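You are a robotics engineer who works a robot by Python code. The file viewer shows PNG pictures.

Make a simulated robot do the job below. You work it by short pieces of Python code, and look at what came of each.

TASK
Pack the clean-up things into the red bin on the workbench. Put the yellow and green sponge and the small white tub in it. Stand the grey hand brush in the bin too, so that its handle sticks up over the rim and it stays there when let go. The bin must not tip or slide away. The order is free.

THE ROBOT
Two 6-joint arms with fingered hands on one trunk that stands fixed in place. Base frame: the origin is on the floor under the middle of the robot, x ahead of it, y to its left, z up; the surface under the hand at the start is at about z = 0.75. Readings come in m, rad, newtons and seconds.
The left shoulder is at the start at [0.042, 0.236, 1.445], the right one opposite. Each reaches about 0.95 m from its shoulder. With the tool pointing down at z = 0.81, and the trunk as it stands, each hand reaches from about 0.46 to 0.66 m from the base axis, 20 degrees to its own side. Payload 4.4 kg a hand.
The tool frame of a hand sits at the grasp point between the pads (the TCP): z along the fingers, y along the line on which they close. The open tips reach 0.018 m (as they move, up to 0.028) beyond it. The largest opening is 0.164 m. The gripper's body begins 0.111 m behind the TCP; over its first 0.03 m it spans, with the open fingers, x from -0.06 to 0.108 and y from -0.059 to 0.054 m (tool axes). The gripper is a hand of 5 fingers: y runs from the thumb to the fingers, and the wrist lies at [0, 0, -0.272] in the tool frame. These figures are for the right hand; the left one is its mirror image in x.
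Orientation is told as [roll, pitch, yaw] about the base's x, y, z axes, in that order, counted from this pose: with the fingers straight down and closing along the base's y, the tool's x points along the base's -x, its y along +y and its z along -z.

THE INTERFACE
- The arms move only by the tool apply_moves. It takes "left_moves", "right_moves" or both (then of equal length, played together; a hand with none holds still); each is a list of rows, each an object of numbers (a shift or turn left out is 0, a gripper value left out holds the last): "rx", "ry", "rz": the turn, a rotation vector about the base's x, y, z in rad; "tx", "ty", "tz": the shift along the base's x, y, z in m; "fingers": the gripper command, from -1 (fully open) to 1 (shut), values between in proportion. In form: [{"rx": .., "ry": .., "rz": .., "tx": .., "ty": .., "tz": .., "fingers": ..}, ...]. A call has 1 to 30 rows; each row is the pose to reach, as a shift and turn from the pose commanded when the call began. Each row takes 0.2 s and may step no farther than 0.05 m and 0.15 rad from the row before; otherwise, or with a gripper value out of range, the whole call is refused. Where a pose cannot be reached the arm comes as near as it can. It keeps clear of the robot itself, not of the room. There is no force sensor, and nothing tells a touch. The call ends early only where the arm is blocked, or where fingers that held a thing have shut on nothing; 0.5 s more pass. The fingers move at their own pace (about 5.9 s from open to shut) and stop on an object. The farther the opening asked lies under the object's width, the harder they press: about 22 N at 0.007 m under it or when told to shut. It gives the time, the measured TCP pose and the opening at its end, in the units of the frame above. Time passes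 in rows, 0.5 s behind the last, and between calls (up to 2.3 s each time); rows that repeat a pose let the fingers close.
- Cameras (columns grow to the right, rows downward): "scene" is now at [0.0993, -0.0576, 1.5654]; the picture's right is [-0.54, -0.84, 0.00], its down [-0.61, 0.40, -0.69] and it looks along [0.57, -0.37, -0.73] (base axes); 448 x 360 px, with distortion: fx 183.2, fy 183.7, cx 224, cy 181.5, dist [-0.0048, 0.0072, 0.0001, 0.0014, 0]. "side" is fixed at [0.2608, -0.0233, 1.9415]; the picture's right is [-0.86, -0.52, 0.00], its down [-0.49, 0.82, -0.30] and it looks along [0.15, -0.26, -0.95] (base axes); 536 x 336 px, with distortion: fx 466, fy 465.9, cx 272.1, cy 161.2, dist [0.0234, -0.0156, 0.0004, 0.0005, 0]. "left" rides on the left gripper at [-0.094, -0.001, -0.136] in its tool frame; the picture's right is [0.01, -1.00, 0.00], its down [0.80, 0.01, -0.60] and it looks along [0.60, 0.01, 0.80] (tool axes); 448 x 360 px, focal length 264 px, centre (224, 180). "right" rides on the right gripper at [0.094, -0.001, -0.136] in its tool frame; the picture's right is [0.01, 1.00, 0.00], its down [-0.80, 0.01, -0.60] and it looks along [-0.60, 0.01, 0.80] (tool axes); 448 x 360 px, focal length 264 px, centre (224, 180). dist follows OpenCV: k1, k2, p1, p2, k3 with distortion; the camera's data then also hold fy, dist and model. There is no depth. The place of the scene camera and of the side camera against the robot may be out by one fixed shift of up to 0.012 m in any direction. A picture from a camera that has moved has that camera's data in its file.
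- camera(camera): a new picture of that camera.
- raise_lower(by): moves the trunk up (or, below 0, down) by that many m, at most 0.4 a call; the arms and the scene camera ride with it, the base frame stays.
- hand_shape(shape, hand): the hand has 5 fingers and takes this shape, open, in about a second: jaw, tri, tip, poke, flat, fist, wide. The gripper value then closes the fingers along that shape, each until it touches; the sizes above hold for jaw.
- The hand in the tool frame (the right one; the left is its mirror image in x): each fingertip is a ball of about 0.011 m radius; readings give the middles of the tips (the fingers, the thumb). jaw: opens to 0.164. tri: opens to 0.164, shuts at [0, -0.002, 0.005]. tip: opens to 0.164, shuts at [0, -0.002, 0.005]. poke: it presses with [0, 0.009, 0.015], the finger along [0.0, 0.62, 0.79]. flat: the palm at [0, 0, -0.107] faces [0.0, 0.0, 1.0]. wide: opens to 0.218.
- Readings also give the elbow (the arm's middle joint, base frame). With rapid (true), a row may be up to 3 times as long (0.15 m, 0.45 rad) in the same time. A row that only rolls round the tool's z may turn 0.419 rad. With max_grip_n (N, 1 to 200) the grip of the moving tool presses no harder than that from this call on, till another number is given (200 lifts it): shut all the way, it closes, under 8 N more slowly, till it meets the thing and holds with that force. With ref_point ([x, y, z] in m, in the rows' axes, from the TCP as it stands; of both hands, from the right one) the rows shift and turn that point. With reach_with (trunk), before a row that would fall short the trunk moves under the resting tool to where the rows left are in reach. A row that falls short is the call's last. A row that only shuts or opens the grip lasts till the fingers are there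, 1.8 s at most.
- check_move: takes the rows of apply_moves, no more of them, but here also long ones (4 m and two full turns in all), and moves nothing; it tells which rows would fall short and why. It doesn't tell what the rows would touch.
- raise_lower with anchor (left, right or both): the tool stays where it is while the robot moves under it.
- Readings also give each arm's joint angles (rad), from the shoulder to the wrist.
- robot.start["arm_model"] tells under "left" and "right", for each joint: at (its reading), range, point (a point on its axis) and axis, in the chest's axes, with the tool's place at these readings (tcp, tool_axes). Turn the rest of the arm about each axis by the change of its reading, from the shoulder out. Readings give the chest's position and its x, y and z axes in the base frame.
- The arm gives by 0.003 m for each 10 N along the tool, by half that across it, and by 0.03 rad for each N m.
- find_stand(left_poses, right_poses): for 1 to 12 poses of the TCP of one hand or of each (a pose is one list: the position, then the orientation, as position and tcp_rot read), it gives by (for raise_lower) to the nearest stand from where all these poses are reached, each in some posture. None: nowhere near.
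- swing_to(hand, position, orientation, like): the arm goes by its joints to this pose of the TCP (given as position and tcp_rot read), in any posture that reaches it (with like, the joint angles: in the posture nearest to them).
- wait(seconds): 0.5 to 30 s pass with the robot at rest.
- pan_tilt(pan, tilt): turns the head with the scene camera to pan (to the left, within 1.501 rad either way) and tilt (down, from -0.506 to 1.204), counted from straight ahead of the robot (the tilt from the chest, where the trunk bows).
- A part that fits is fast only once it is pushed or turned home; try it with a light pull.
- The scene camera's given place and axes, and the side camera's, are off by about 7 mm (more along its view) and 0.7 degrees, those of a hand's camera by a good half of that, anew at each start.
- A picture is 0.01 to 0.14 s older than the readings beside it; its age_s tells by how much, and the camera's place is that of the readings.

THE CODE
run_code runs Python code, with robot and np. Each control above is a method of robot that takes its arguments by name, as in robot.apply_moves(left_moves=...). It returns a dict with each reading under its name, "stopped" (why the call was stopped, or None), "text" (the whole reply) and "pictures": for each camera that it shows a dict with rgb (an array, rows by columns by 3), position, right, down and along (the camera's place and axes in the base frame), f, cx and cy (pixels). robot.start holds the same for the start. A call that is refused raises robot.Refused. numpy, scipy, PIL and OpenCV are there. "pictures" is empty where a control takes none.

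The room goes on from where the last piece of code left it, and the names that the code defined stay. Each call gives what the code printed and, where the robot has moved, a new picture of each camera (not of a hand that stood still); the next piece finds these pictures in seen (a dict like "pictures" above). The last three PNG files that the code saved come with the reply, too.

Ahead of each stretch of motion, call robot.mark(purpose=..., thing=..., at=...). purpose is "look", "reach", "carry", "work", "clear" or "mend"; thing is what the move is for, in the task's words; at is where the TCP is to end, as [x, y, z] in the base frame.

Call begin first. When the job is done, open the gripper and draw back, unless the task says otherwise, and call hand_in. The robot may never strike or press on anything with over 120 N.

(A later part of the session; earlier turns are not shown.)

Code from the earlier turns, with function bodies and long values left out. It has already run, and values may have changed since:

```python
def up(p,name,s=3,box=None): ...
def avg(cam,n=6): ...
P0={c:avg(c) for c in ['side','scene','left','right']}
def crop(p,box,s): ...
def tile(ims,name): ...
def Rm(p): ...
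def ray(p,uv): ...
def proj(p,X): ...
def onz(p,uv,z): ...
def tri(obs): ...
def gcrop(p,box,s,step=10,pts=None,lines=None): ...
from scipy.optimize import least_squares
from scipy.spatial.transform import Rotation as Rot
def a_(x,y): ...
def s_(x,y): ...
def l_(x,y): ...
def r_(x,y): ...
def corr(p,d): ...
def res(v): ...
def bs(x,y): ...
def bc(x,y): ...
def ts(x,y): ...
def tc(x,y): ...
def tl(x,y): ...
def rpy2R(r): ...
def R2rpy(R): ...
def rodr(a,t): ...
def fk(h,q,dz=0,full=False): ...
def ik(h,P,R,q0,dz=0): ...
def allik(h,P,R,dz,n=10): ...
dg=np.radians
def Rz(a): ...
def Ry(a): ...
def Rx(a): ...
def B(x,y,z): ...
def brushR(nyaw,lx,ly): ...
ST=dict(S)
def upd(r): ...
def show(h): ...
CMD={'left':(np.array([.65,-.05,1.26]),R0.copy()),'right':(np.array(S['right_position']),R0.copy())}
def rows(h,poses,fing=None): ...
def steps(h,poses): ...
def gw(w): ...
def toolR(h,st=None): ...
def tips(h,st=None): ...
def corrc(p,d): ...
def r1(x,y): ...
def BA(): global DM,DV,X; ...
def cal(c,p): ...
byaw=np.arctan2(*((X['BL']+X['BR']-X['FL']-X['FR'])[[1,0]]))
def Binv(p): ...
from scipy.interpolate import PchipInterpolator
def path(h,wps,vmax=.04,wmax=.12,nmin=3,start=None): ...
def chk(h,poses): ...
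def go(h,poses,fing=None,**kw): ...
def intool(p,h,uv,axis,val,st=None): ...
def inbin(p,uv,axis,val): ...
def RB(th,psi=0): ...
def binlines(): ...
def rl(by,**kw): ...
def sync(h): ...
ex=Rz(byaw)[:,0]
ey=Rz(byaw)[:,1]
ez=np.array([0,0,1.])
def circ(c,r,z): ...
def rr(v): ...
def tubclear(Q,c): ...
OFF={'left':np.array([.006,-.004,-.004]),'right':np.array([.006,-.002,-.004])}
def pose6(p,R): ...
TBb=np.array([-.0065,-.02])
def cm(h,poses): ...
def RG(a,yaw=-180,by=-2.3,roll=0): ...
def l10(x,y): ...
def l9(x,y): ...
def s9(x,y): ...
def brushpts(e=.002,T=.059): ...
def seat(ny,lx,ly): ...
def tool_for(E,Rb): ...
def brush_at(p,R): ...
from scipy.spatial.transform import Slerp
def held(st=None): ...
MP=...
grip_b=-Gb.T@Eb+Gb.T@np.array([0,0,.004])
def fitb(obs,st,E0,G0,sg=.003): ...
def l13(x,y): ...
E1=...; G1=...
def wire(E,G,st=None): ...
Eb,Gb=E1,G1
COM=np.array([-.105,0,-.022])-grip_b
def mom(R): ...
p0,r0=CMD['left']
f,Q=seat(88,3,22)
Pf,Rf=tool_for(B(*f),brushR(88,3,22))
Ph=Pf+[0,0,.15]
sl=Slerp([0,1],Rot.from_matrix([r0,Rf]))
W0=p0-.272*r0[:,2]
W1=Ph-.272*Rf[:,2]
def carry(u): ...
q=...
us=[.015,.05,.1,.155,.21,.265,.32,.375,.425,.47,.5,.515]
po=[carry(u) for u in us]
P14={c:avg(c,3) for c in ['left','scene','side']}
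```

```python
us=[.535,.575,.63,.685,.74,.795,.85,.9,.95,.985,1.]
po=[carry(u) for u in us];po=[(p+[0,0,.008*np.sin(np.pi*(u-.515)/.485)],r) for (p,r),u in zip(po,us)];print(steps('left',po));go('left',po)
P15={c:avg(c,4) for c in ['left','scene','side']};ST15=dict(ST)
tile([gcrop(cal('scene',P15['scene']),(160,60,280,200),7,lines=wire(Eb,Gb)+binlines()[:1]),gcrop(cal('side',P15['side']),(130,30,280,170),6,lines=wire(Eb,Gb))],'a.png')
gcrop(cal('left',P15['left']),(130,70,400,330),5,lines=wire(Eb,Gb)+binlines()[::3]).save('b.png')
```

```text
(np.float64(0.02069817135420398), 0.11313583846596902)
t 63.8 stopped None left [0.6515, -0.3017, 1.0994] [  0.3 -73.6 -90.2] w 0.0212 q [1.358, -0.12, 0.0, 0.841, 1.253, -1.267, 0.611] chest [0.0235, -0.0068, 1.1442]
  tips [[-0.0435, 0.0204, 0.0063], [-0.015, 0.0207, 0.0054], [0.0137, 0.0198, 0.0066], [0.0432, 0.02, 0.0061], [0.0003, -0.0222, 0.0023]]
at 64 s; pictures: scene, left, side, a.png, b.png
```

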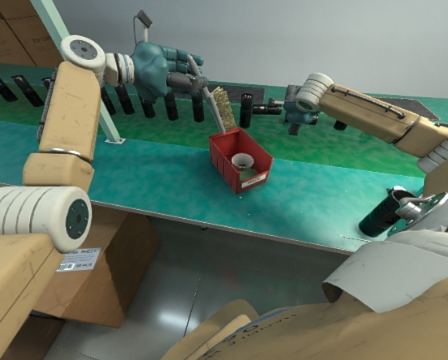

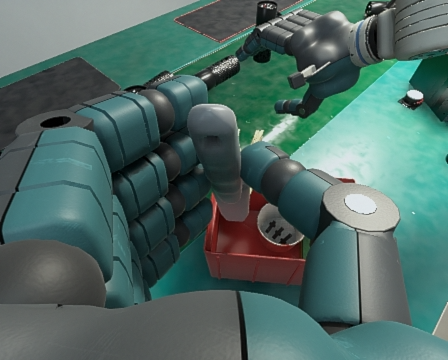

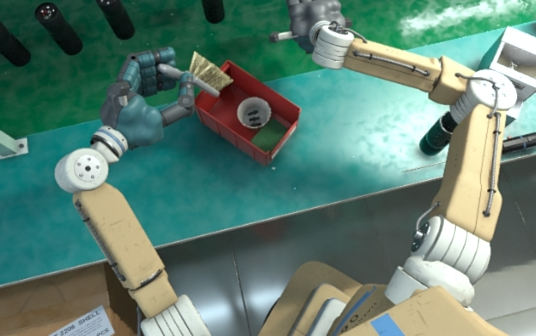

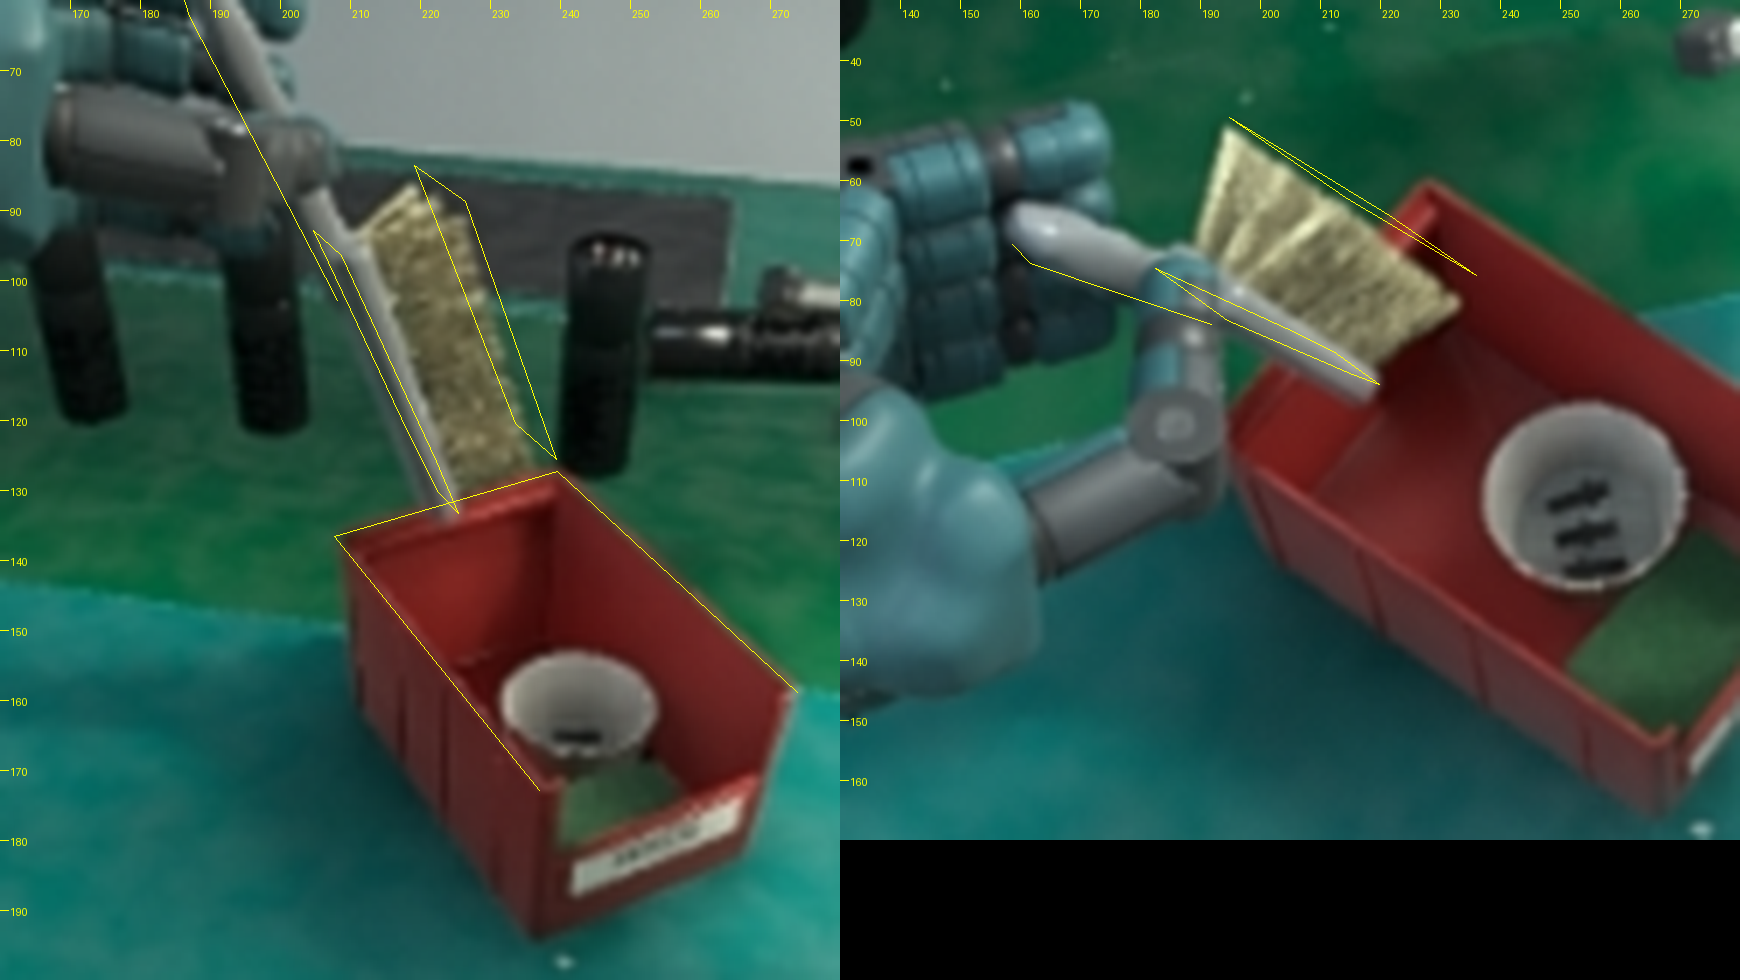

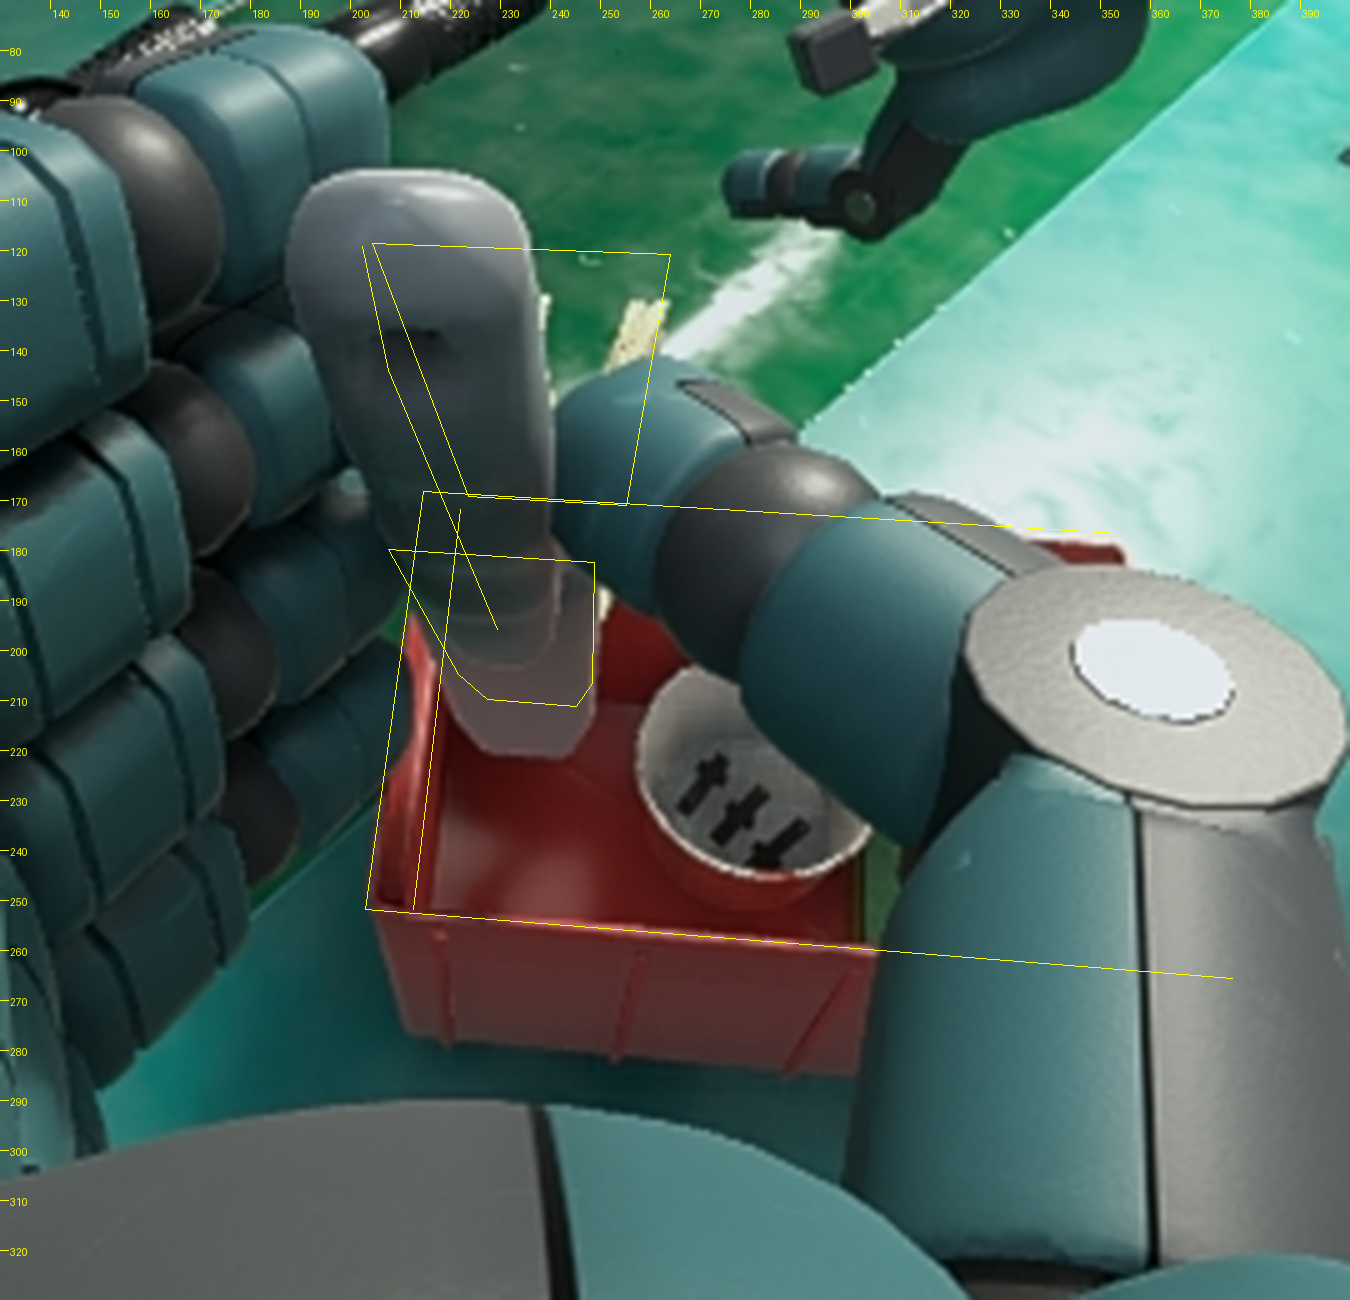

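```python
def align(c,pairs):
    s=least_squares(lambda v:np.r_[np.concatenate([proj(corrc(c,np.r_[0,0,0,v]),x)[0]-uv for x,uv in pairs]),v[2]/.003],np.zeros(3));print('align',s.x,np.round(s.fun,1));return corrc(c,np.r_[0,0,0,s.x])
def l15(x,y): return (130+x/5,70+y/5)
def c15(x,y): return (160+x/7,60+y/7)
def d15(x,y): return (130+(x-840)/6,30+y/6)
cl=align(cal('left',P15['left']),[(B(.117,.075,.873),l15(371,914)),(B(-.117,-.075,.873),l15(1122,541))])
cs=align(cal('scene',P15['scene']),[(B(.117,.075,.873),c15(333,533)),(B(.117,-.075,.873),c15(557,467)),(B(-.117,-.075,.873),c15(797,692))])
cd=cal('side',P15['side'])
MP['fL']=[.008,.022,-.056];MP['fR']=[.008,-.022,-.056]
Eb,Gb=fitb([(cl,'end',l15(528,756),.7),(cl,'eL',l15(572,756),1),(cl,'eR',l15(485,751),1),(cl,'brL',l15(670,301),1),(cl,'hst',l15(502,666),1.5),(cl,'hedge',l15(408,330),3),
 (cd,'brR',d15(1226,125),1),(cd,'eL',d15(1371,404),1),(cs,'brL',c15(413,184),1),(cs,'eL',c15(446,524),1)],ST15,Eb,Gb,sg=.005)
p,R=toolR('left');Rbb=Rz(-byaw)@R@Gb
def desc():
    p,R=toolR('left');Rbb=Rz(-byaw)@R@Gb;u=-Rbb[:,0]
    print('end',Binv(p+R@Eb),'lx,ly',np.degrees(np.arctan2(u[0],u[2])).round(1),np.degrees(np.arctan2(u[1],u[2])).round(1),'n',Rbb[:,2])
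desc()
def tob(Xw): return (R@Gb).T@(Xw-p-R@Eb)
print('far bristle L',tob(tri([(cd,d15(1462,302)),(cs,c15(536,468))])[0]),'tip',tob(tri([(cd,d15(1008,213)),(cl,l15(410,190))])[0]))
tr=[(cl,l15(*q)) for q in[(636,765),(670,838),(760,879),(850,855),(668,682)]]+[(cd,d15(*q)) for q in[(1484,495),(1588,401),(1689,495),(1582,591)]]+[(cs,c15(*q)) for q in[(501,700),(575,650),(658,708),(580,765)]]
s=least_squares(lambda v:[np.linalg.norm(inbin(c,uv,2,v[2])[:2]-v[:2])-.0443 for c,uv in tr],[0,-.02,.8]);print('tub',s.x);TBb=s.x[:2]
print('lip',inbin(cl,l15(428,760),2,.869),inbin(cl,l15(416,880),2,.869))
tile([gcrop(cs,(160,60,280,200),7,lines=wire(Eb,Gb)),gcrop(cd,(130,30,280,170),6,lines=wire(Eb,Gb))],'a.png')
```

```text
align [ 0.0044 -0.0031 -0.0002] [-0.3  0.3  0.3 -0.3 -0.1]
align [-0.0022  0.0007 -0.0001] [ 0.1  0.1  0.   0.2 -0.1 -0.3 -0. ]
shift [-0.0018 -0.002  -0.006 ] turn [-0.7341  3.2011  0.2147] res [ 0.4 -0.2  0.6 -0.4 -0.2 -0.6  0.  -0.6 -0.5 -0.3 -1.3  0.4 -1.9  1.8 -2.3  0.5  5.1  3.1 -1.6 -1.2]
end [0.0754 0.0374 0.9028] lx,ly 2.3 18.2 n [-0.0005  0.9498 -0.313 ]
far bristle L [-0.0025  0.0256 -0.0598] tip [-0.2812 -0.0012  0.0048]
tub [-0.0061 -0.0209  0.7999]
lip [0.1063 0.0236 0.869 ] [0.1056 0.062  0.869 ]
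at 64 s; pictures: a.png
```

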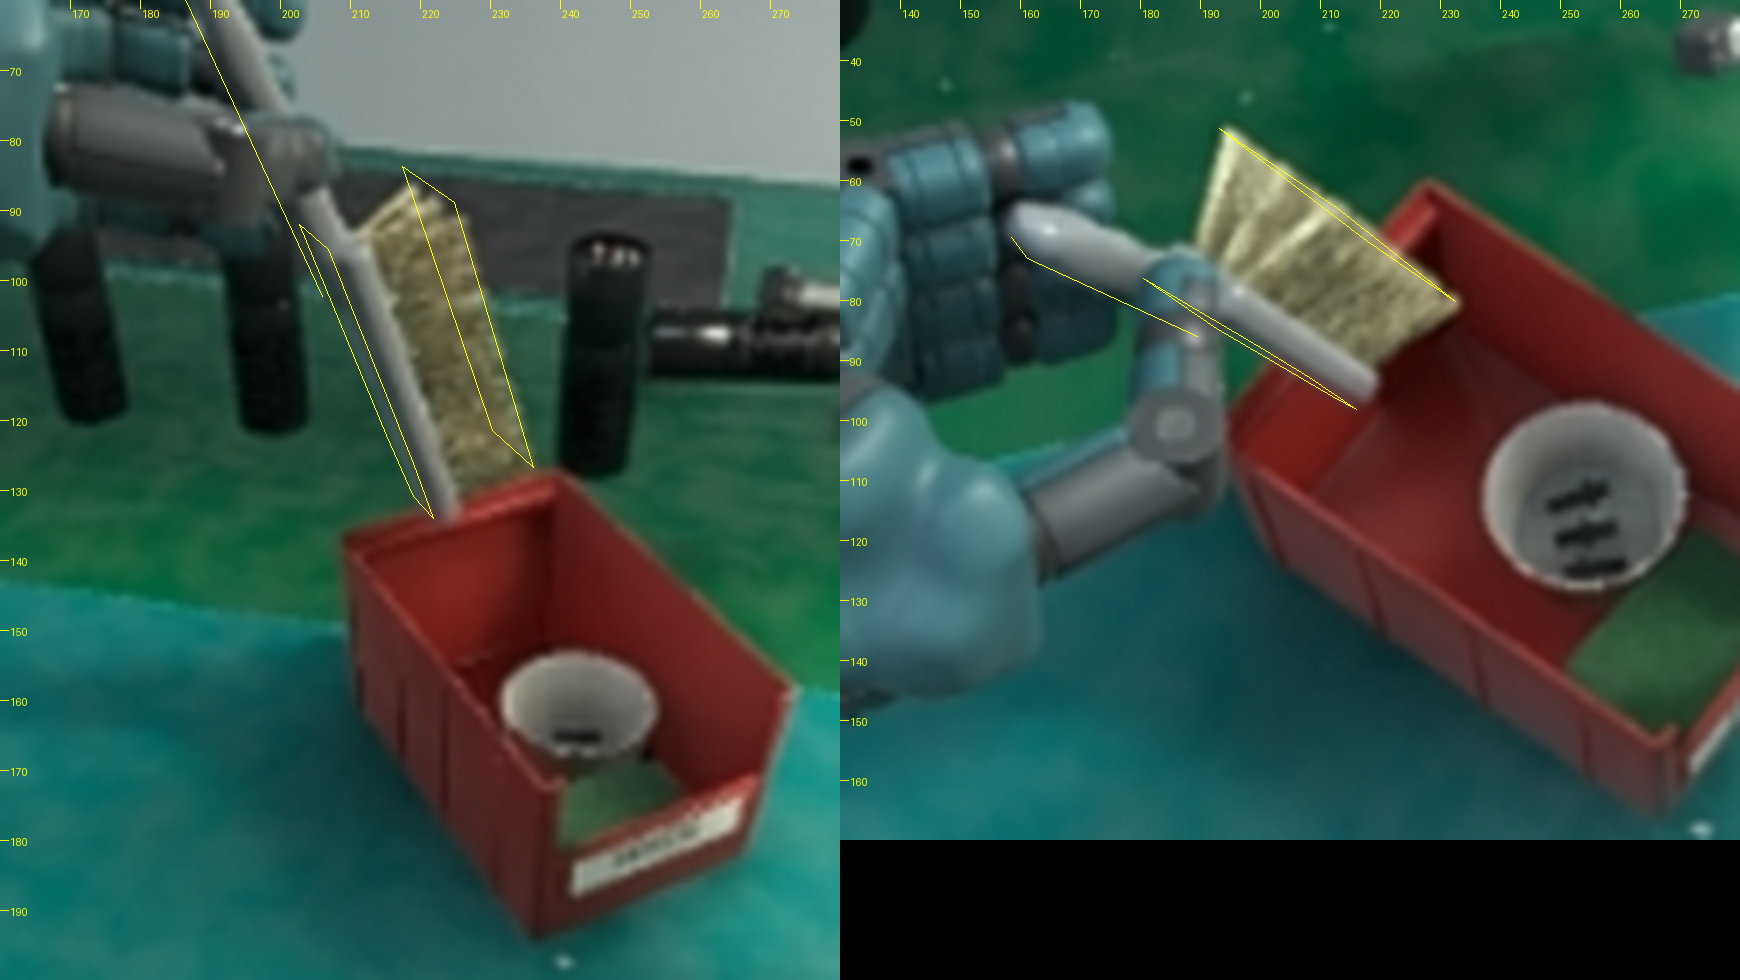

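```python
sync('left');p0,r0=CMD['left']
f,Q=seat(88.5,3,22.5);print(f,tubclear(Q,TBb))
Pf,Rf=tool_for(B(.0705,f[1]+.003,.7525),brushR(88.5,3,22.5))
print(ik('left',Pf-OFF['left'],Rf,ST['left_joint angles']),cm('left',[(Pf+[0,0,.07],Rf),(Pf,Rf)]))
robot.mark(purpose='carry',thing='grey hand brush',at=Pf.tolist())
po=path('left',[(Pf+[0,0,.085]+.002*ex-.003*ey,Rf),(Pf+[0,0,.012]+.0005*ex,Rf)],vmax=.018)
if chk('left',po): go('left',po)
desc()
P16={c:avg(c,4) for c in ['left','scene','side']};ST16=dict(ST)
tile([gcrop(cal('scene',P16['scene']),(170,90,280,200),8,lines=wire(Eb,Gb)[:2]),gcrop(cal('side',P16['side']),(160,50,310,180),6,lines=wire(Eb,Gb)[:2]+binlines()[:1])],'a.png')
gcrop(cal('left',P16['left']),(130,70,400,270),5,lines=wire(Eb,Gb)[:2]).save('b.png')
```

```text
[0.0715 0.0226 0.7525] 0.008225906090715177
(array([ 1.1822, -0.1712,  0.    ,  0.6312,  1.37  , -1.171 ,  0.2171]), np.float64(3.2901340008270095e-12)) every row is in reach
10 (np.float64(0.018559715359563668), 0.024463606159999454)
every row is in reach
left fingertips at the last pose, as now bent (base frame): [[0.669, -0.313, 0.997], [0.669, -0.307, 0.969], [0.668, -0.301, 0.941], [0.668, -0.295, 0.913], [0.627, -0.3, 0.956]]
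t 66.8 stopped None left [0.6478, -0.298, 0.9555] [ -4.1 -77.8 -87. ] w 0.0213 q [1.183, -0.171, 0.0, 0.665, 1.361, -1.185, 0.248] chest [0.0234, -0.0068, 1.1442]
  tips [[-0.0435, 0.0204, 0.0063], [-0.015, 0.0207, 0.0054], [0.0137, 0.0198, 0.0066], [0.0432, 0.02, 0.0061], [0.0003, -0.0222, 0.0023]]
end [0.0679 0.0267 0.7643] lx,ly 3.4 22.4 n [ 0.0132  0.924  -0.3821]
at 67 s; pictures: scene, left, side, a.png, b.png
```

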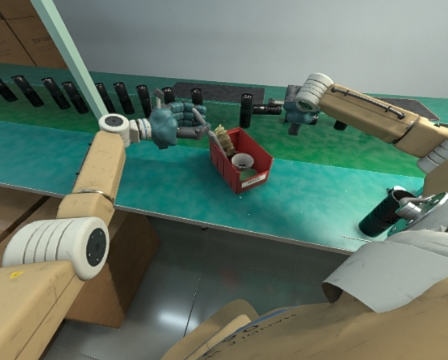

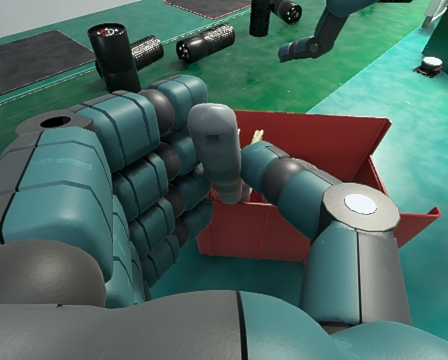

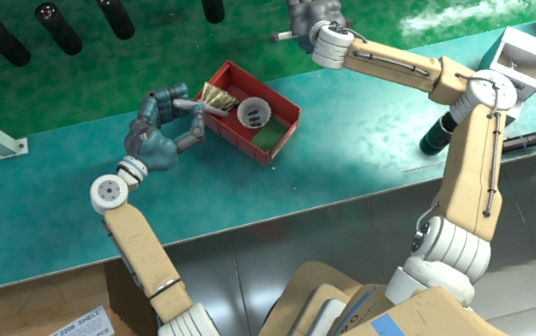

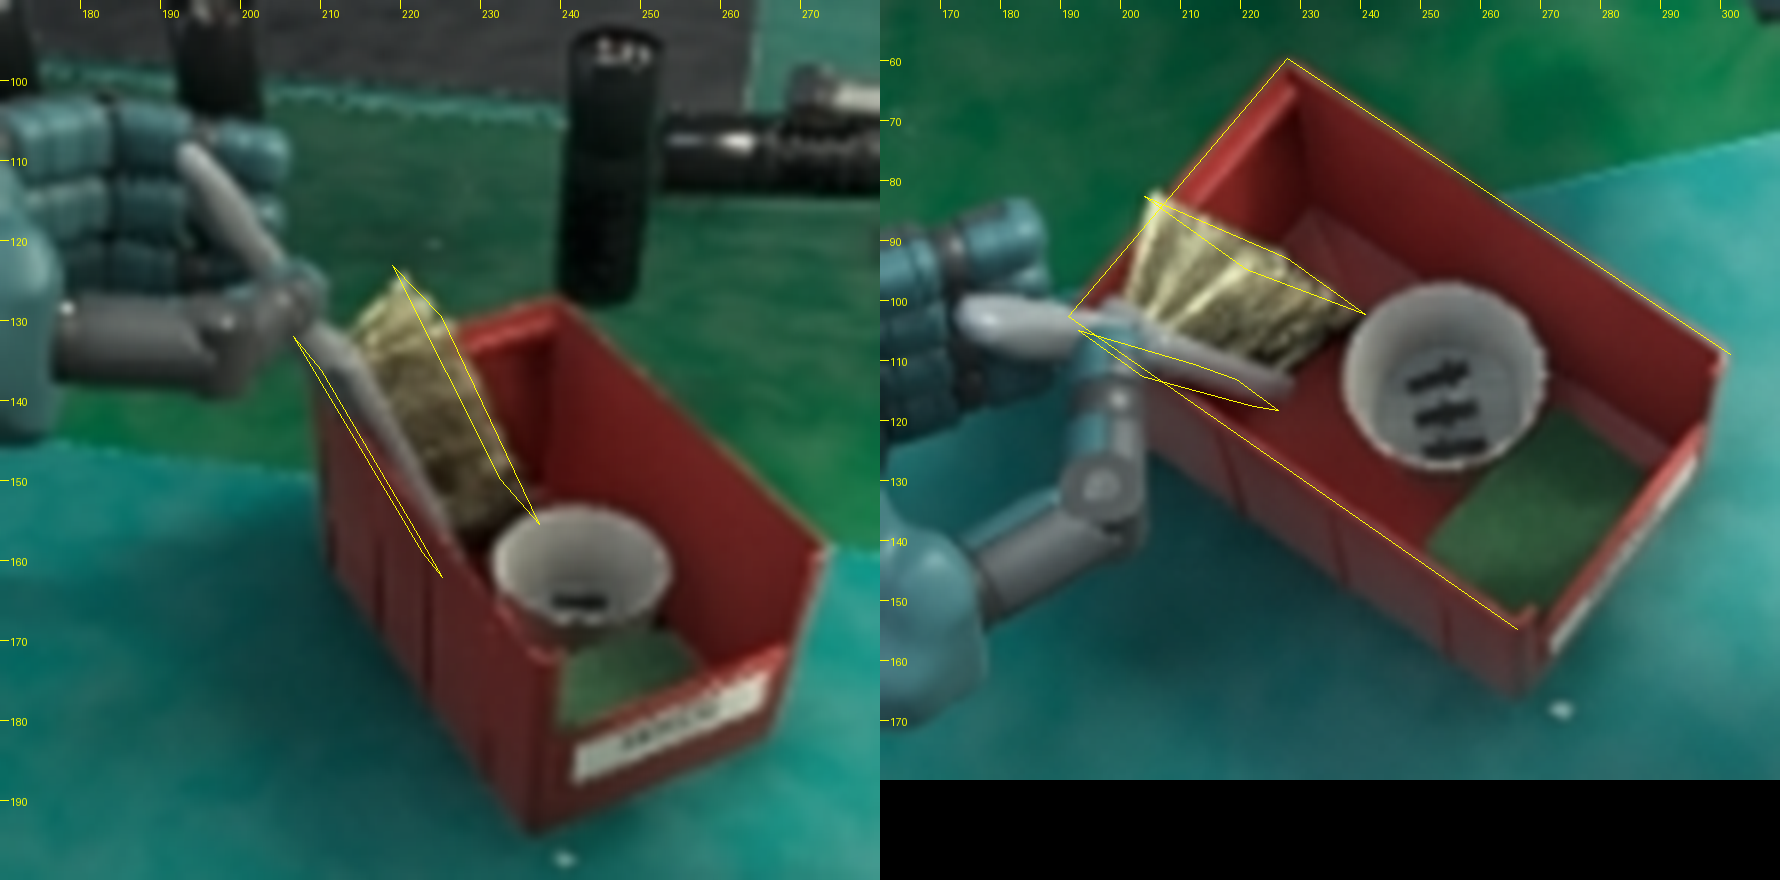

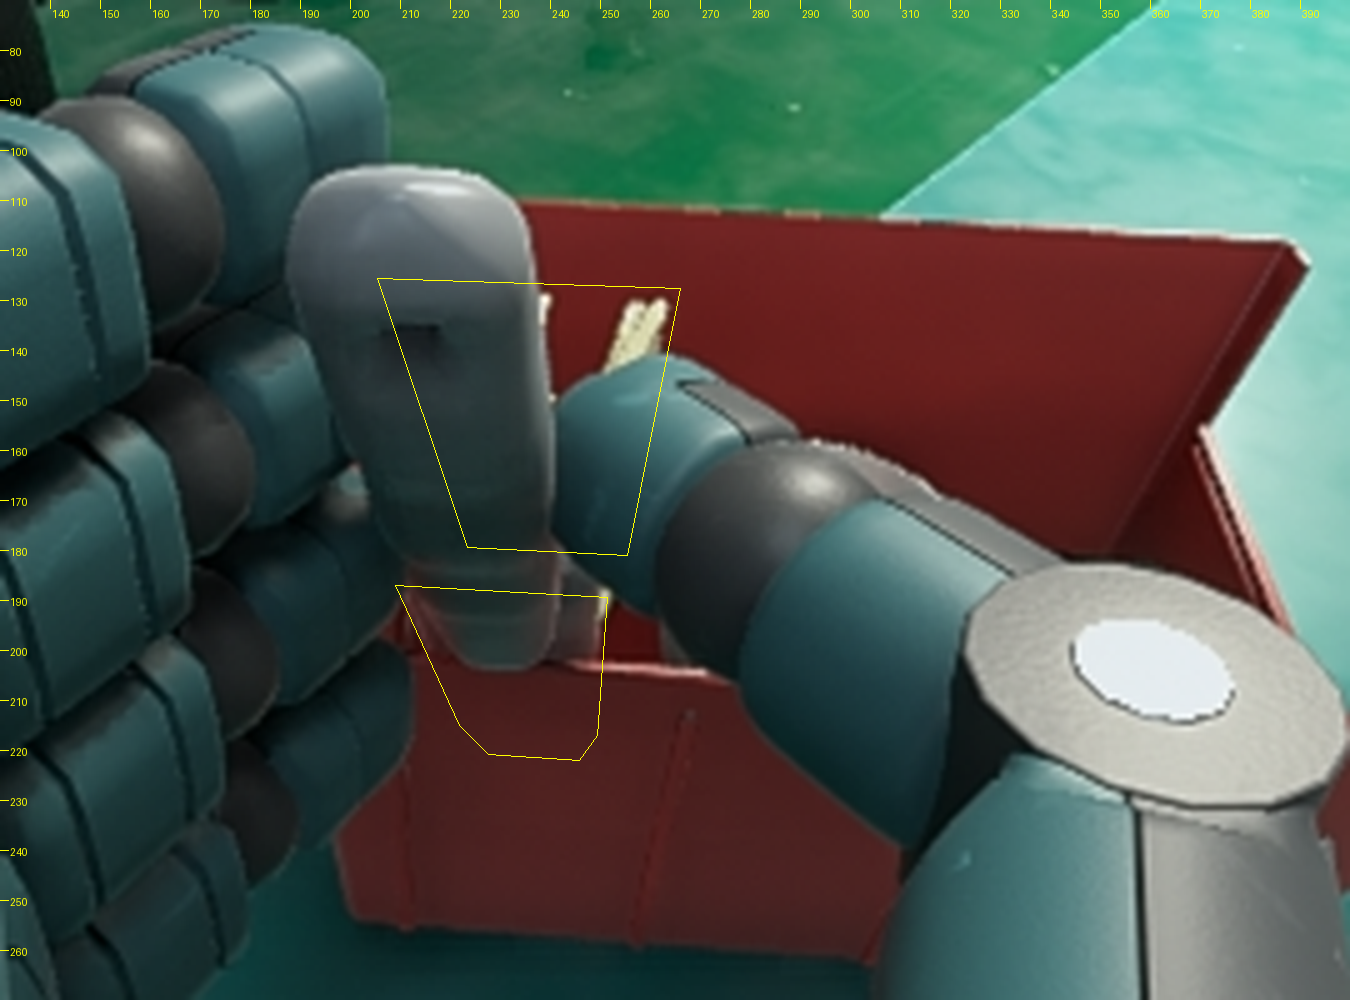

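```python
p0,r0=CMD['left']
po=path('left',[(p0-.0155*ez+.001*ex+.001*ey,r0)],nmin=4)
if chk('left',po): go('left',po)
desc()
P17={c:avg(c,4) for c in ['left','scene','side']};ST17=dict(ST)
tile([gcrop(cal('scene',P17['scene']),(170,90,280,200),8),gcrop(cal('side',P17['side']),(160,50,310,180),6,lines=binlines()[:1])],'a.png')
tile([gcrop(P16['left'],(175,90,285,220),6),gcrop(P17['left'],(175,90,285,220),6)],'b.png')
```

```text
4 (np.float64(0.006143835164318353), 0.0)
every row is in reach
left fingertips at the last pose, as now bent (base frame): [[0.67, -0.312, 0.981], [0.67, -0.306, 0.953], [0.669, -0.3, 0.926], [0.669, -0.294, 0.897], [0.628, -0.299, 0.941]]
t 68.1 stopped None left [0.6489, -0.2965, 0.9445] [ -3.4 -78.6 -87.7] w 0.0213 q [1.189, -0.168, 0.0, 0.607, 1.401, -1.173, 0.182] chest [0.0234, -0.0043, 1.1435]
  tips [[-0.0435, 0.0204, 0.0063], [-0.015, 0.0207, 0.0054], [0.0137, 0.0198, 0.0066], [0.0432, 0.02, 0.0061], [0.0003, -0.0222, 0.0023]]
end [0.0696 0.0255 0.7544] lx,ly 3.2 23.2 n [ 0.0161  0.9184 -0.3954]
at 68 s; pictures: scene, left, side, a.png, b.png
```

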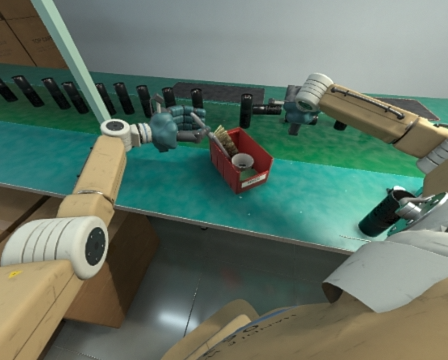

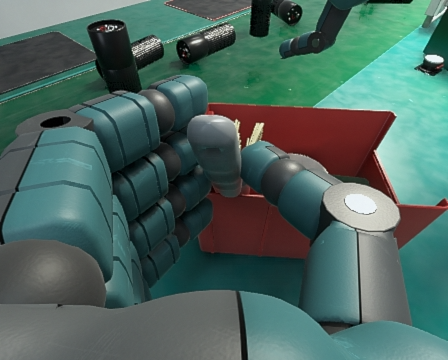

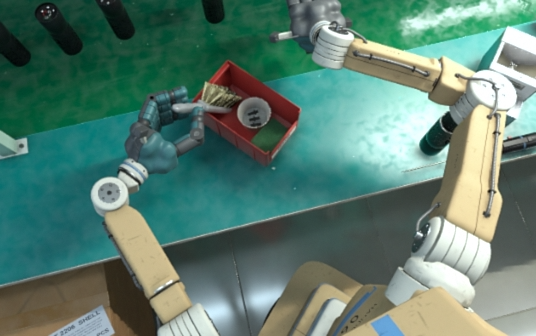

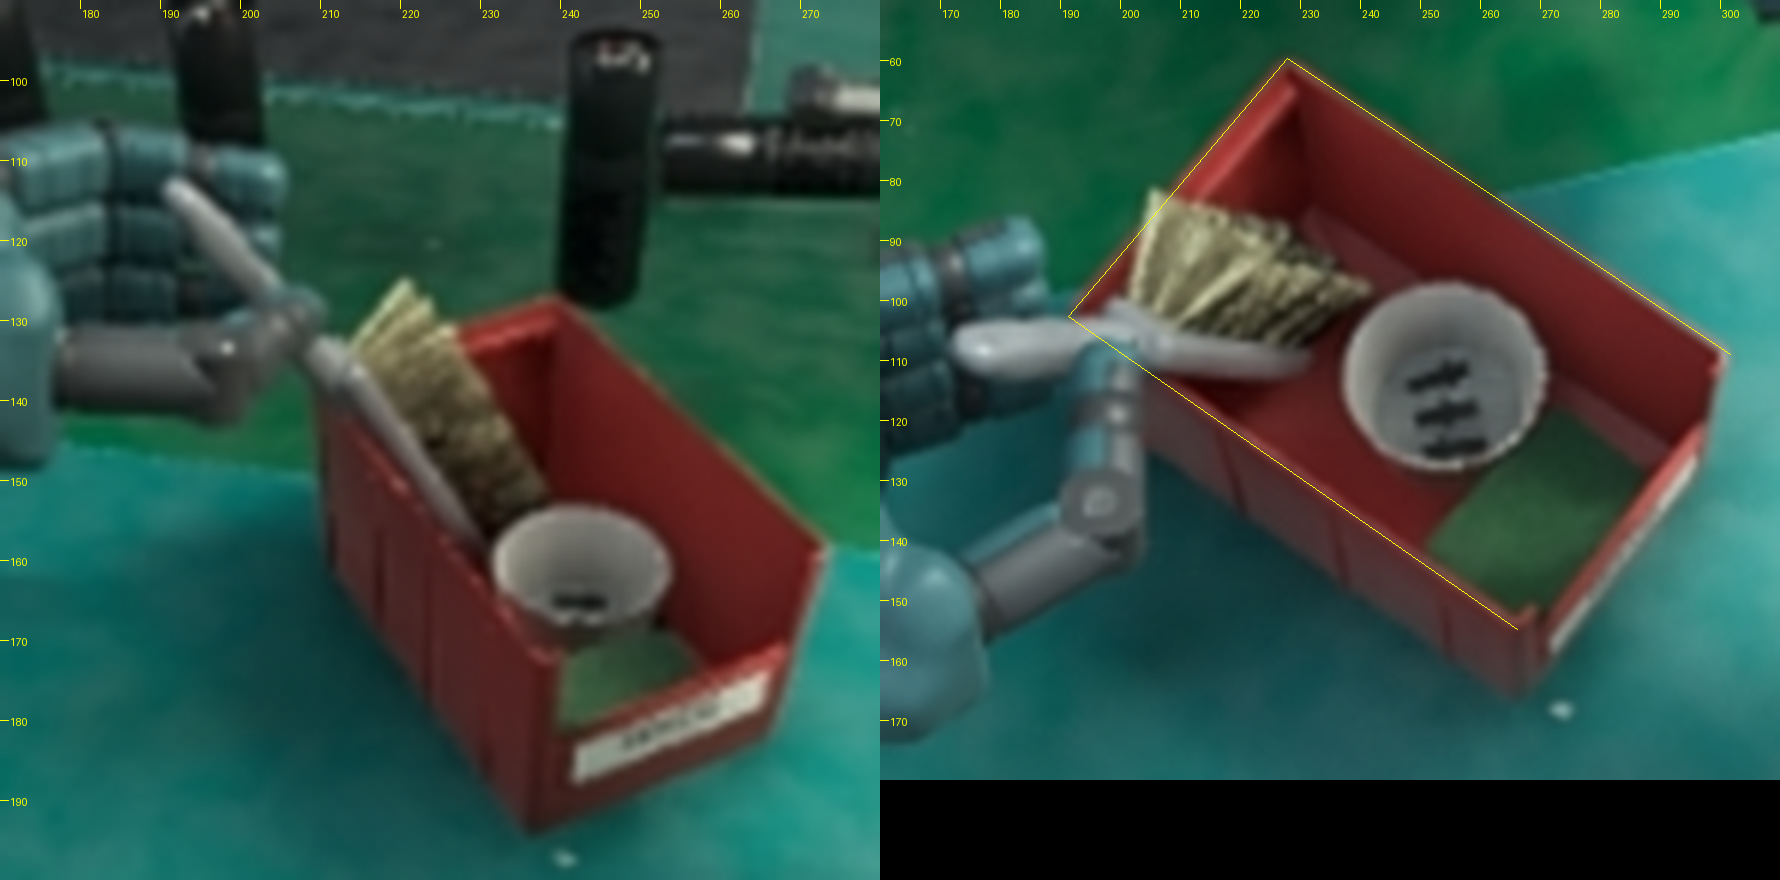

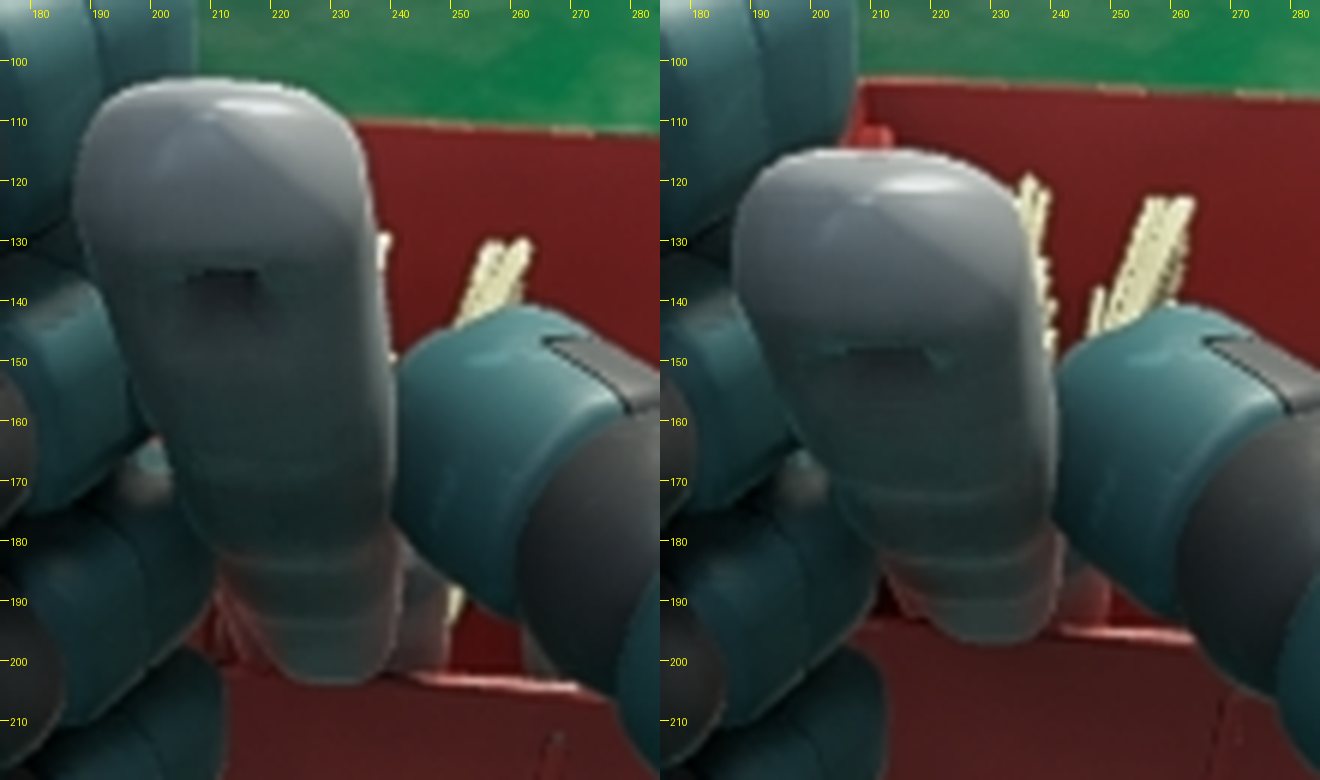

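```python
p0,r0=CMD['left']
Pc=p0+np.array([-.01,.16,.10])
robot.mark(purpose='clear',thing='grey hand brush',at=Pc.tolist())
p1=p0+.004*ez+.003*ey
go('left',[(p1,r0),(p1,r0)],[None,gw(.07)])
P18={c:avg(c,4) for c in ['left','scene','side']};ST18=dict(ST)
tile([gcrop(cal('scene',P18['scene']),(170,90,280,200),8),gcrop(cal('side',P18['side']),(160,50,310,180),6,lines=binlines()[:1])],'a.png')
```

```text
t 69.7 stopped None left [0.6499, -0.295, 0.9429] [ -3.8 -78.2 -87.1] w 0.0686 q [1.182, -0.164, 0.0, 0.627, 1.388, -1.18, 0.199] chest [0.0238, -0.0047, 1.1434]
  tips [[-0.0431, 0.0452, 0.0066], [-0.0136, 0.0451, 0.0061], [0.0138, 0.0459, 0.0068], [0.0438, 0.0451, 0.0057], [0.0001, -0.048, 0.003]]
at 70 s; pictures: scene, left, side, a.png
```

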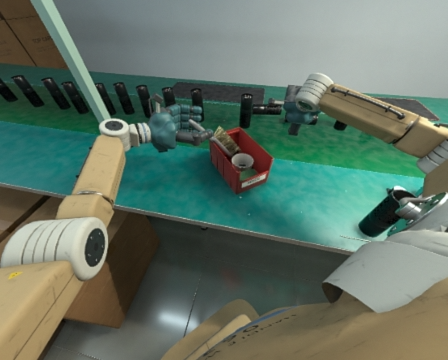

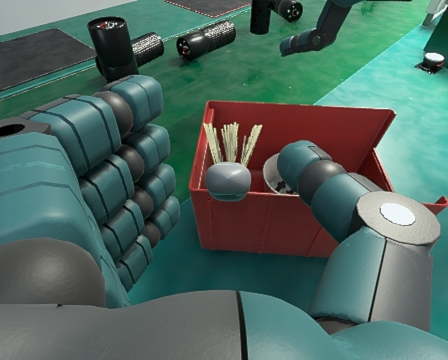

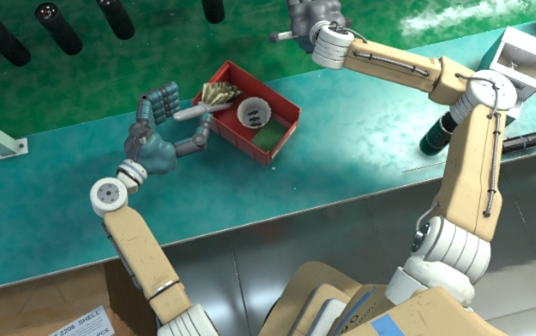

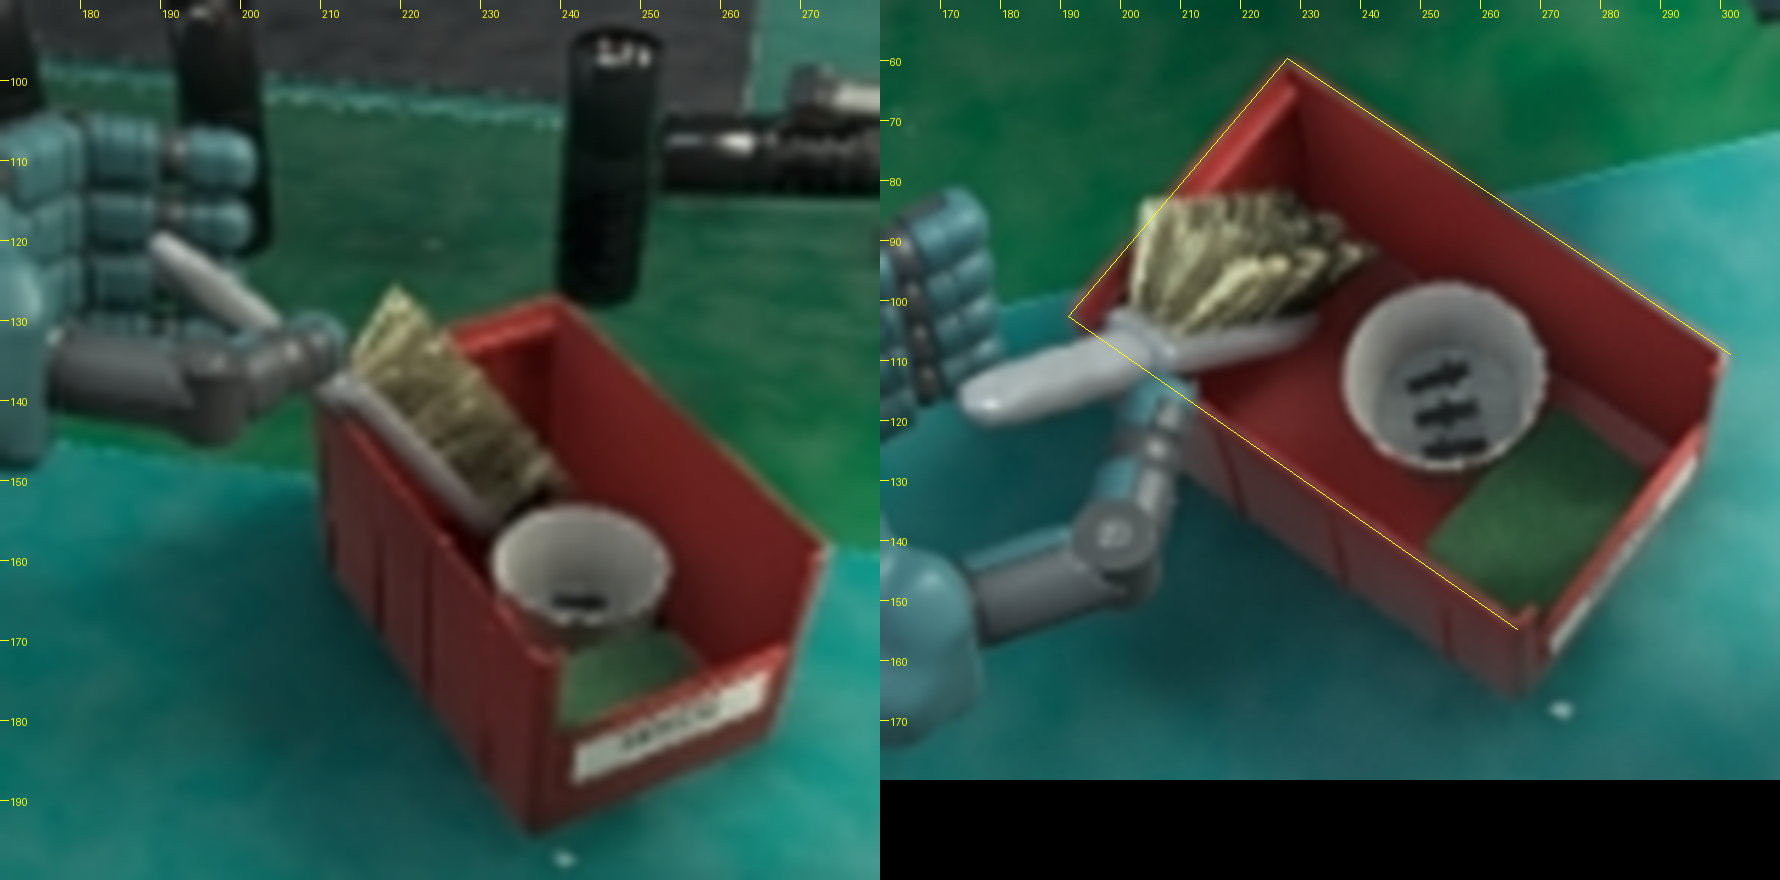

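```python
def c18(x,y): return (170+x/8,90+y/8)
def d18(x,y): return (160+(x-880)/6,50+y/6)
cs=align(cal('scene',P18['scene']),[(B(.117,-.075,.873),c18(556,293)),(B(-.117,-.075,.873),c18(834,547))]);cd=cal('side',P18['side']);cl=cal('left',P18['left'])
tipw=tri([(cs,c18(152,236)),(cd,d18(959,405))]);print('tip',Binv(tipw[0]),tipw[1])
print('foot',inbin(cd,d18(1315,333),2,.755),'far bristle',Binv(tri([(cs,c18(570,482)),(cd,d18(1376,251))])[0]))
print('near bristle',Binv(tri([(cs,c18(396,285)),(cl,(263,125))])[0]),Binv(tri([(cd,d18(1141,201)),(cl,(202.5,123))])[0]))
d=Binv(tipw[0])-inbin(cd,d18(1315,333),2,.755);print(d,np.linalg.norm(d),np.degrees(np.arccos(d[2]/np.linalg.norm(d))))
gcrop(cl,(170,90,330,260),6,lines=binlines()).save('a.png')
```

```text
align [-0.0033 -0.0005  0.0001] [ 0.3  0.1 -0.3 -0.1  0. ]
tip [0.0808 0.1537 0.9832] [0.0013, 0.0013]
foot [ 0.0685 -0.0162  0.755 ] far bristle [ 0.0568 -0.0517  0.7969]
near bristle [0.0551 0.0542 0.9416] [0.1068 0.0288 0.9162]
[0.0123 0.1699 0.2282] 0.2847768559679855 36.74811809664239
at 70 s; pictures: a.png
```

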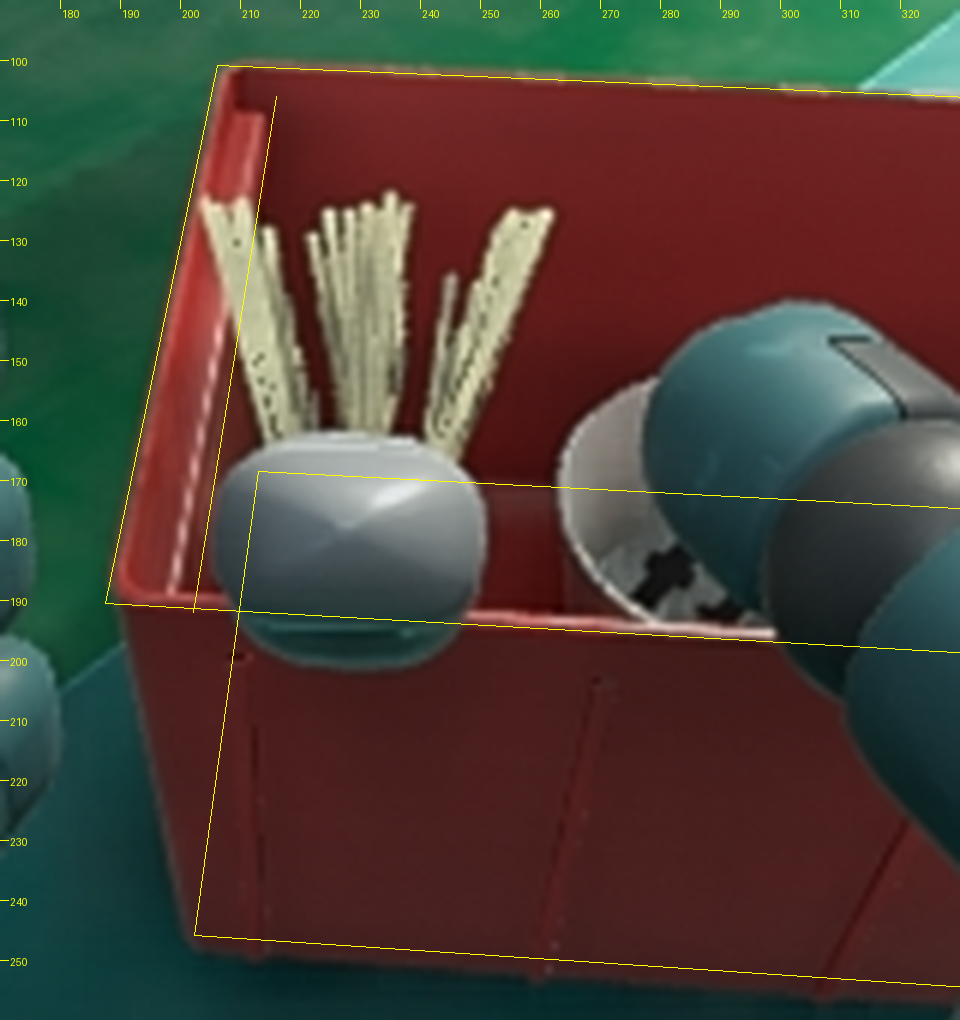

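```python
p0,r0=CMD['left']
Pc=p0-.17*r0[:,2]+[0,0,.05]
robot.mark(purpose='clear',thing='grey hand brush',at=Pc.tolist())
po=path('left',[(p0-.08*r0[:,2]+[0,0,.01],r0),(Pc,r0)],vmax=.03)
if chk('left',po): go('left',po,-1.0)
P19={c:avg(c,4) for c in ['left','scene','side']};ST19=dict(ST)
tile([gcrop(cal('scene',P19['scene']),(170,90,280,200),8),gcrop(cal('side',P19['side']),(160,50,310,180),6,lines=binlines()[:1])],'a.png')
tile([crop(P0['side'],(0,0,536,336),2),crop(P19['side'],(0,0,536,336),2)],'b.png')
```

```text
9 (np.float64(0.027978712704735634), 0.0)
every row is in reach
left fingertips at the last pose, as now bent (base frame): [[0.697, -0.143, 1.071], [0.697, -0.137, 1.043], [0.697, -0.131, 1.015], [0.697, -0.125, 0.987], [0.604, -0.13, 1.031]]
t 72.5 stopped None left [0.6514, -0.1271, 1.0296] [ -3.7 -78.  -87. ] w 0.1619 q [1.023, 0.103, 0.0, 1.138, 1.473, -1.44, 0.536] chest [0.0224, -0.0046, 1.1443]
  tips [[-0.0426, 0.0928, 0.0061], [-0.0145, 0.0933, 0.006], [0.014, 0.0937, 0.0063], [0.0427, 0.093, 0.0061], [0.0002, -0.0963, 0.0033]]
at 73 s; pictures: scene, left, side, a.png
```

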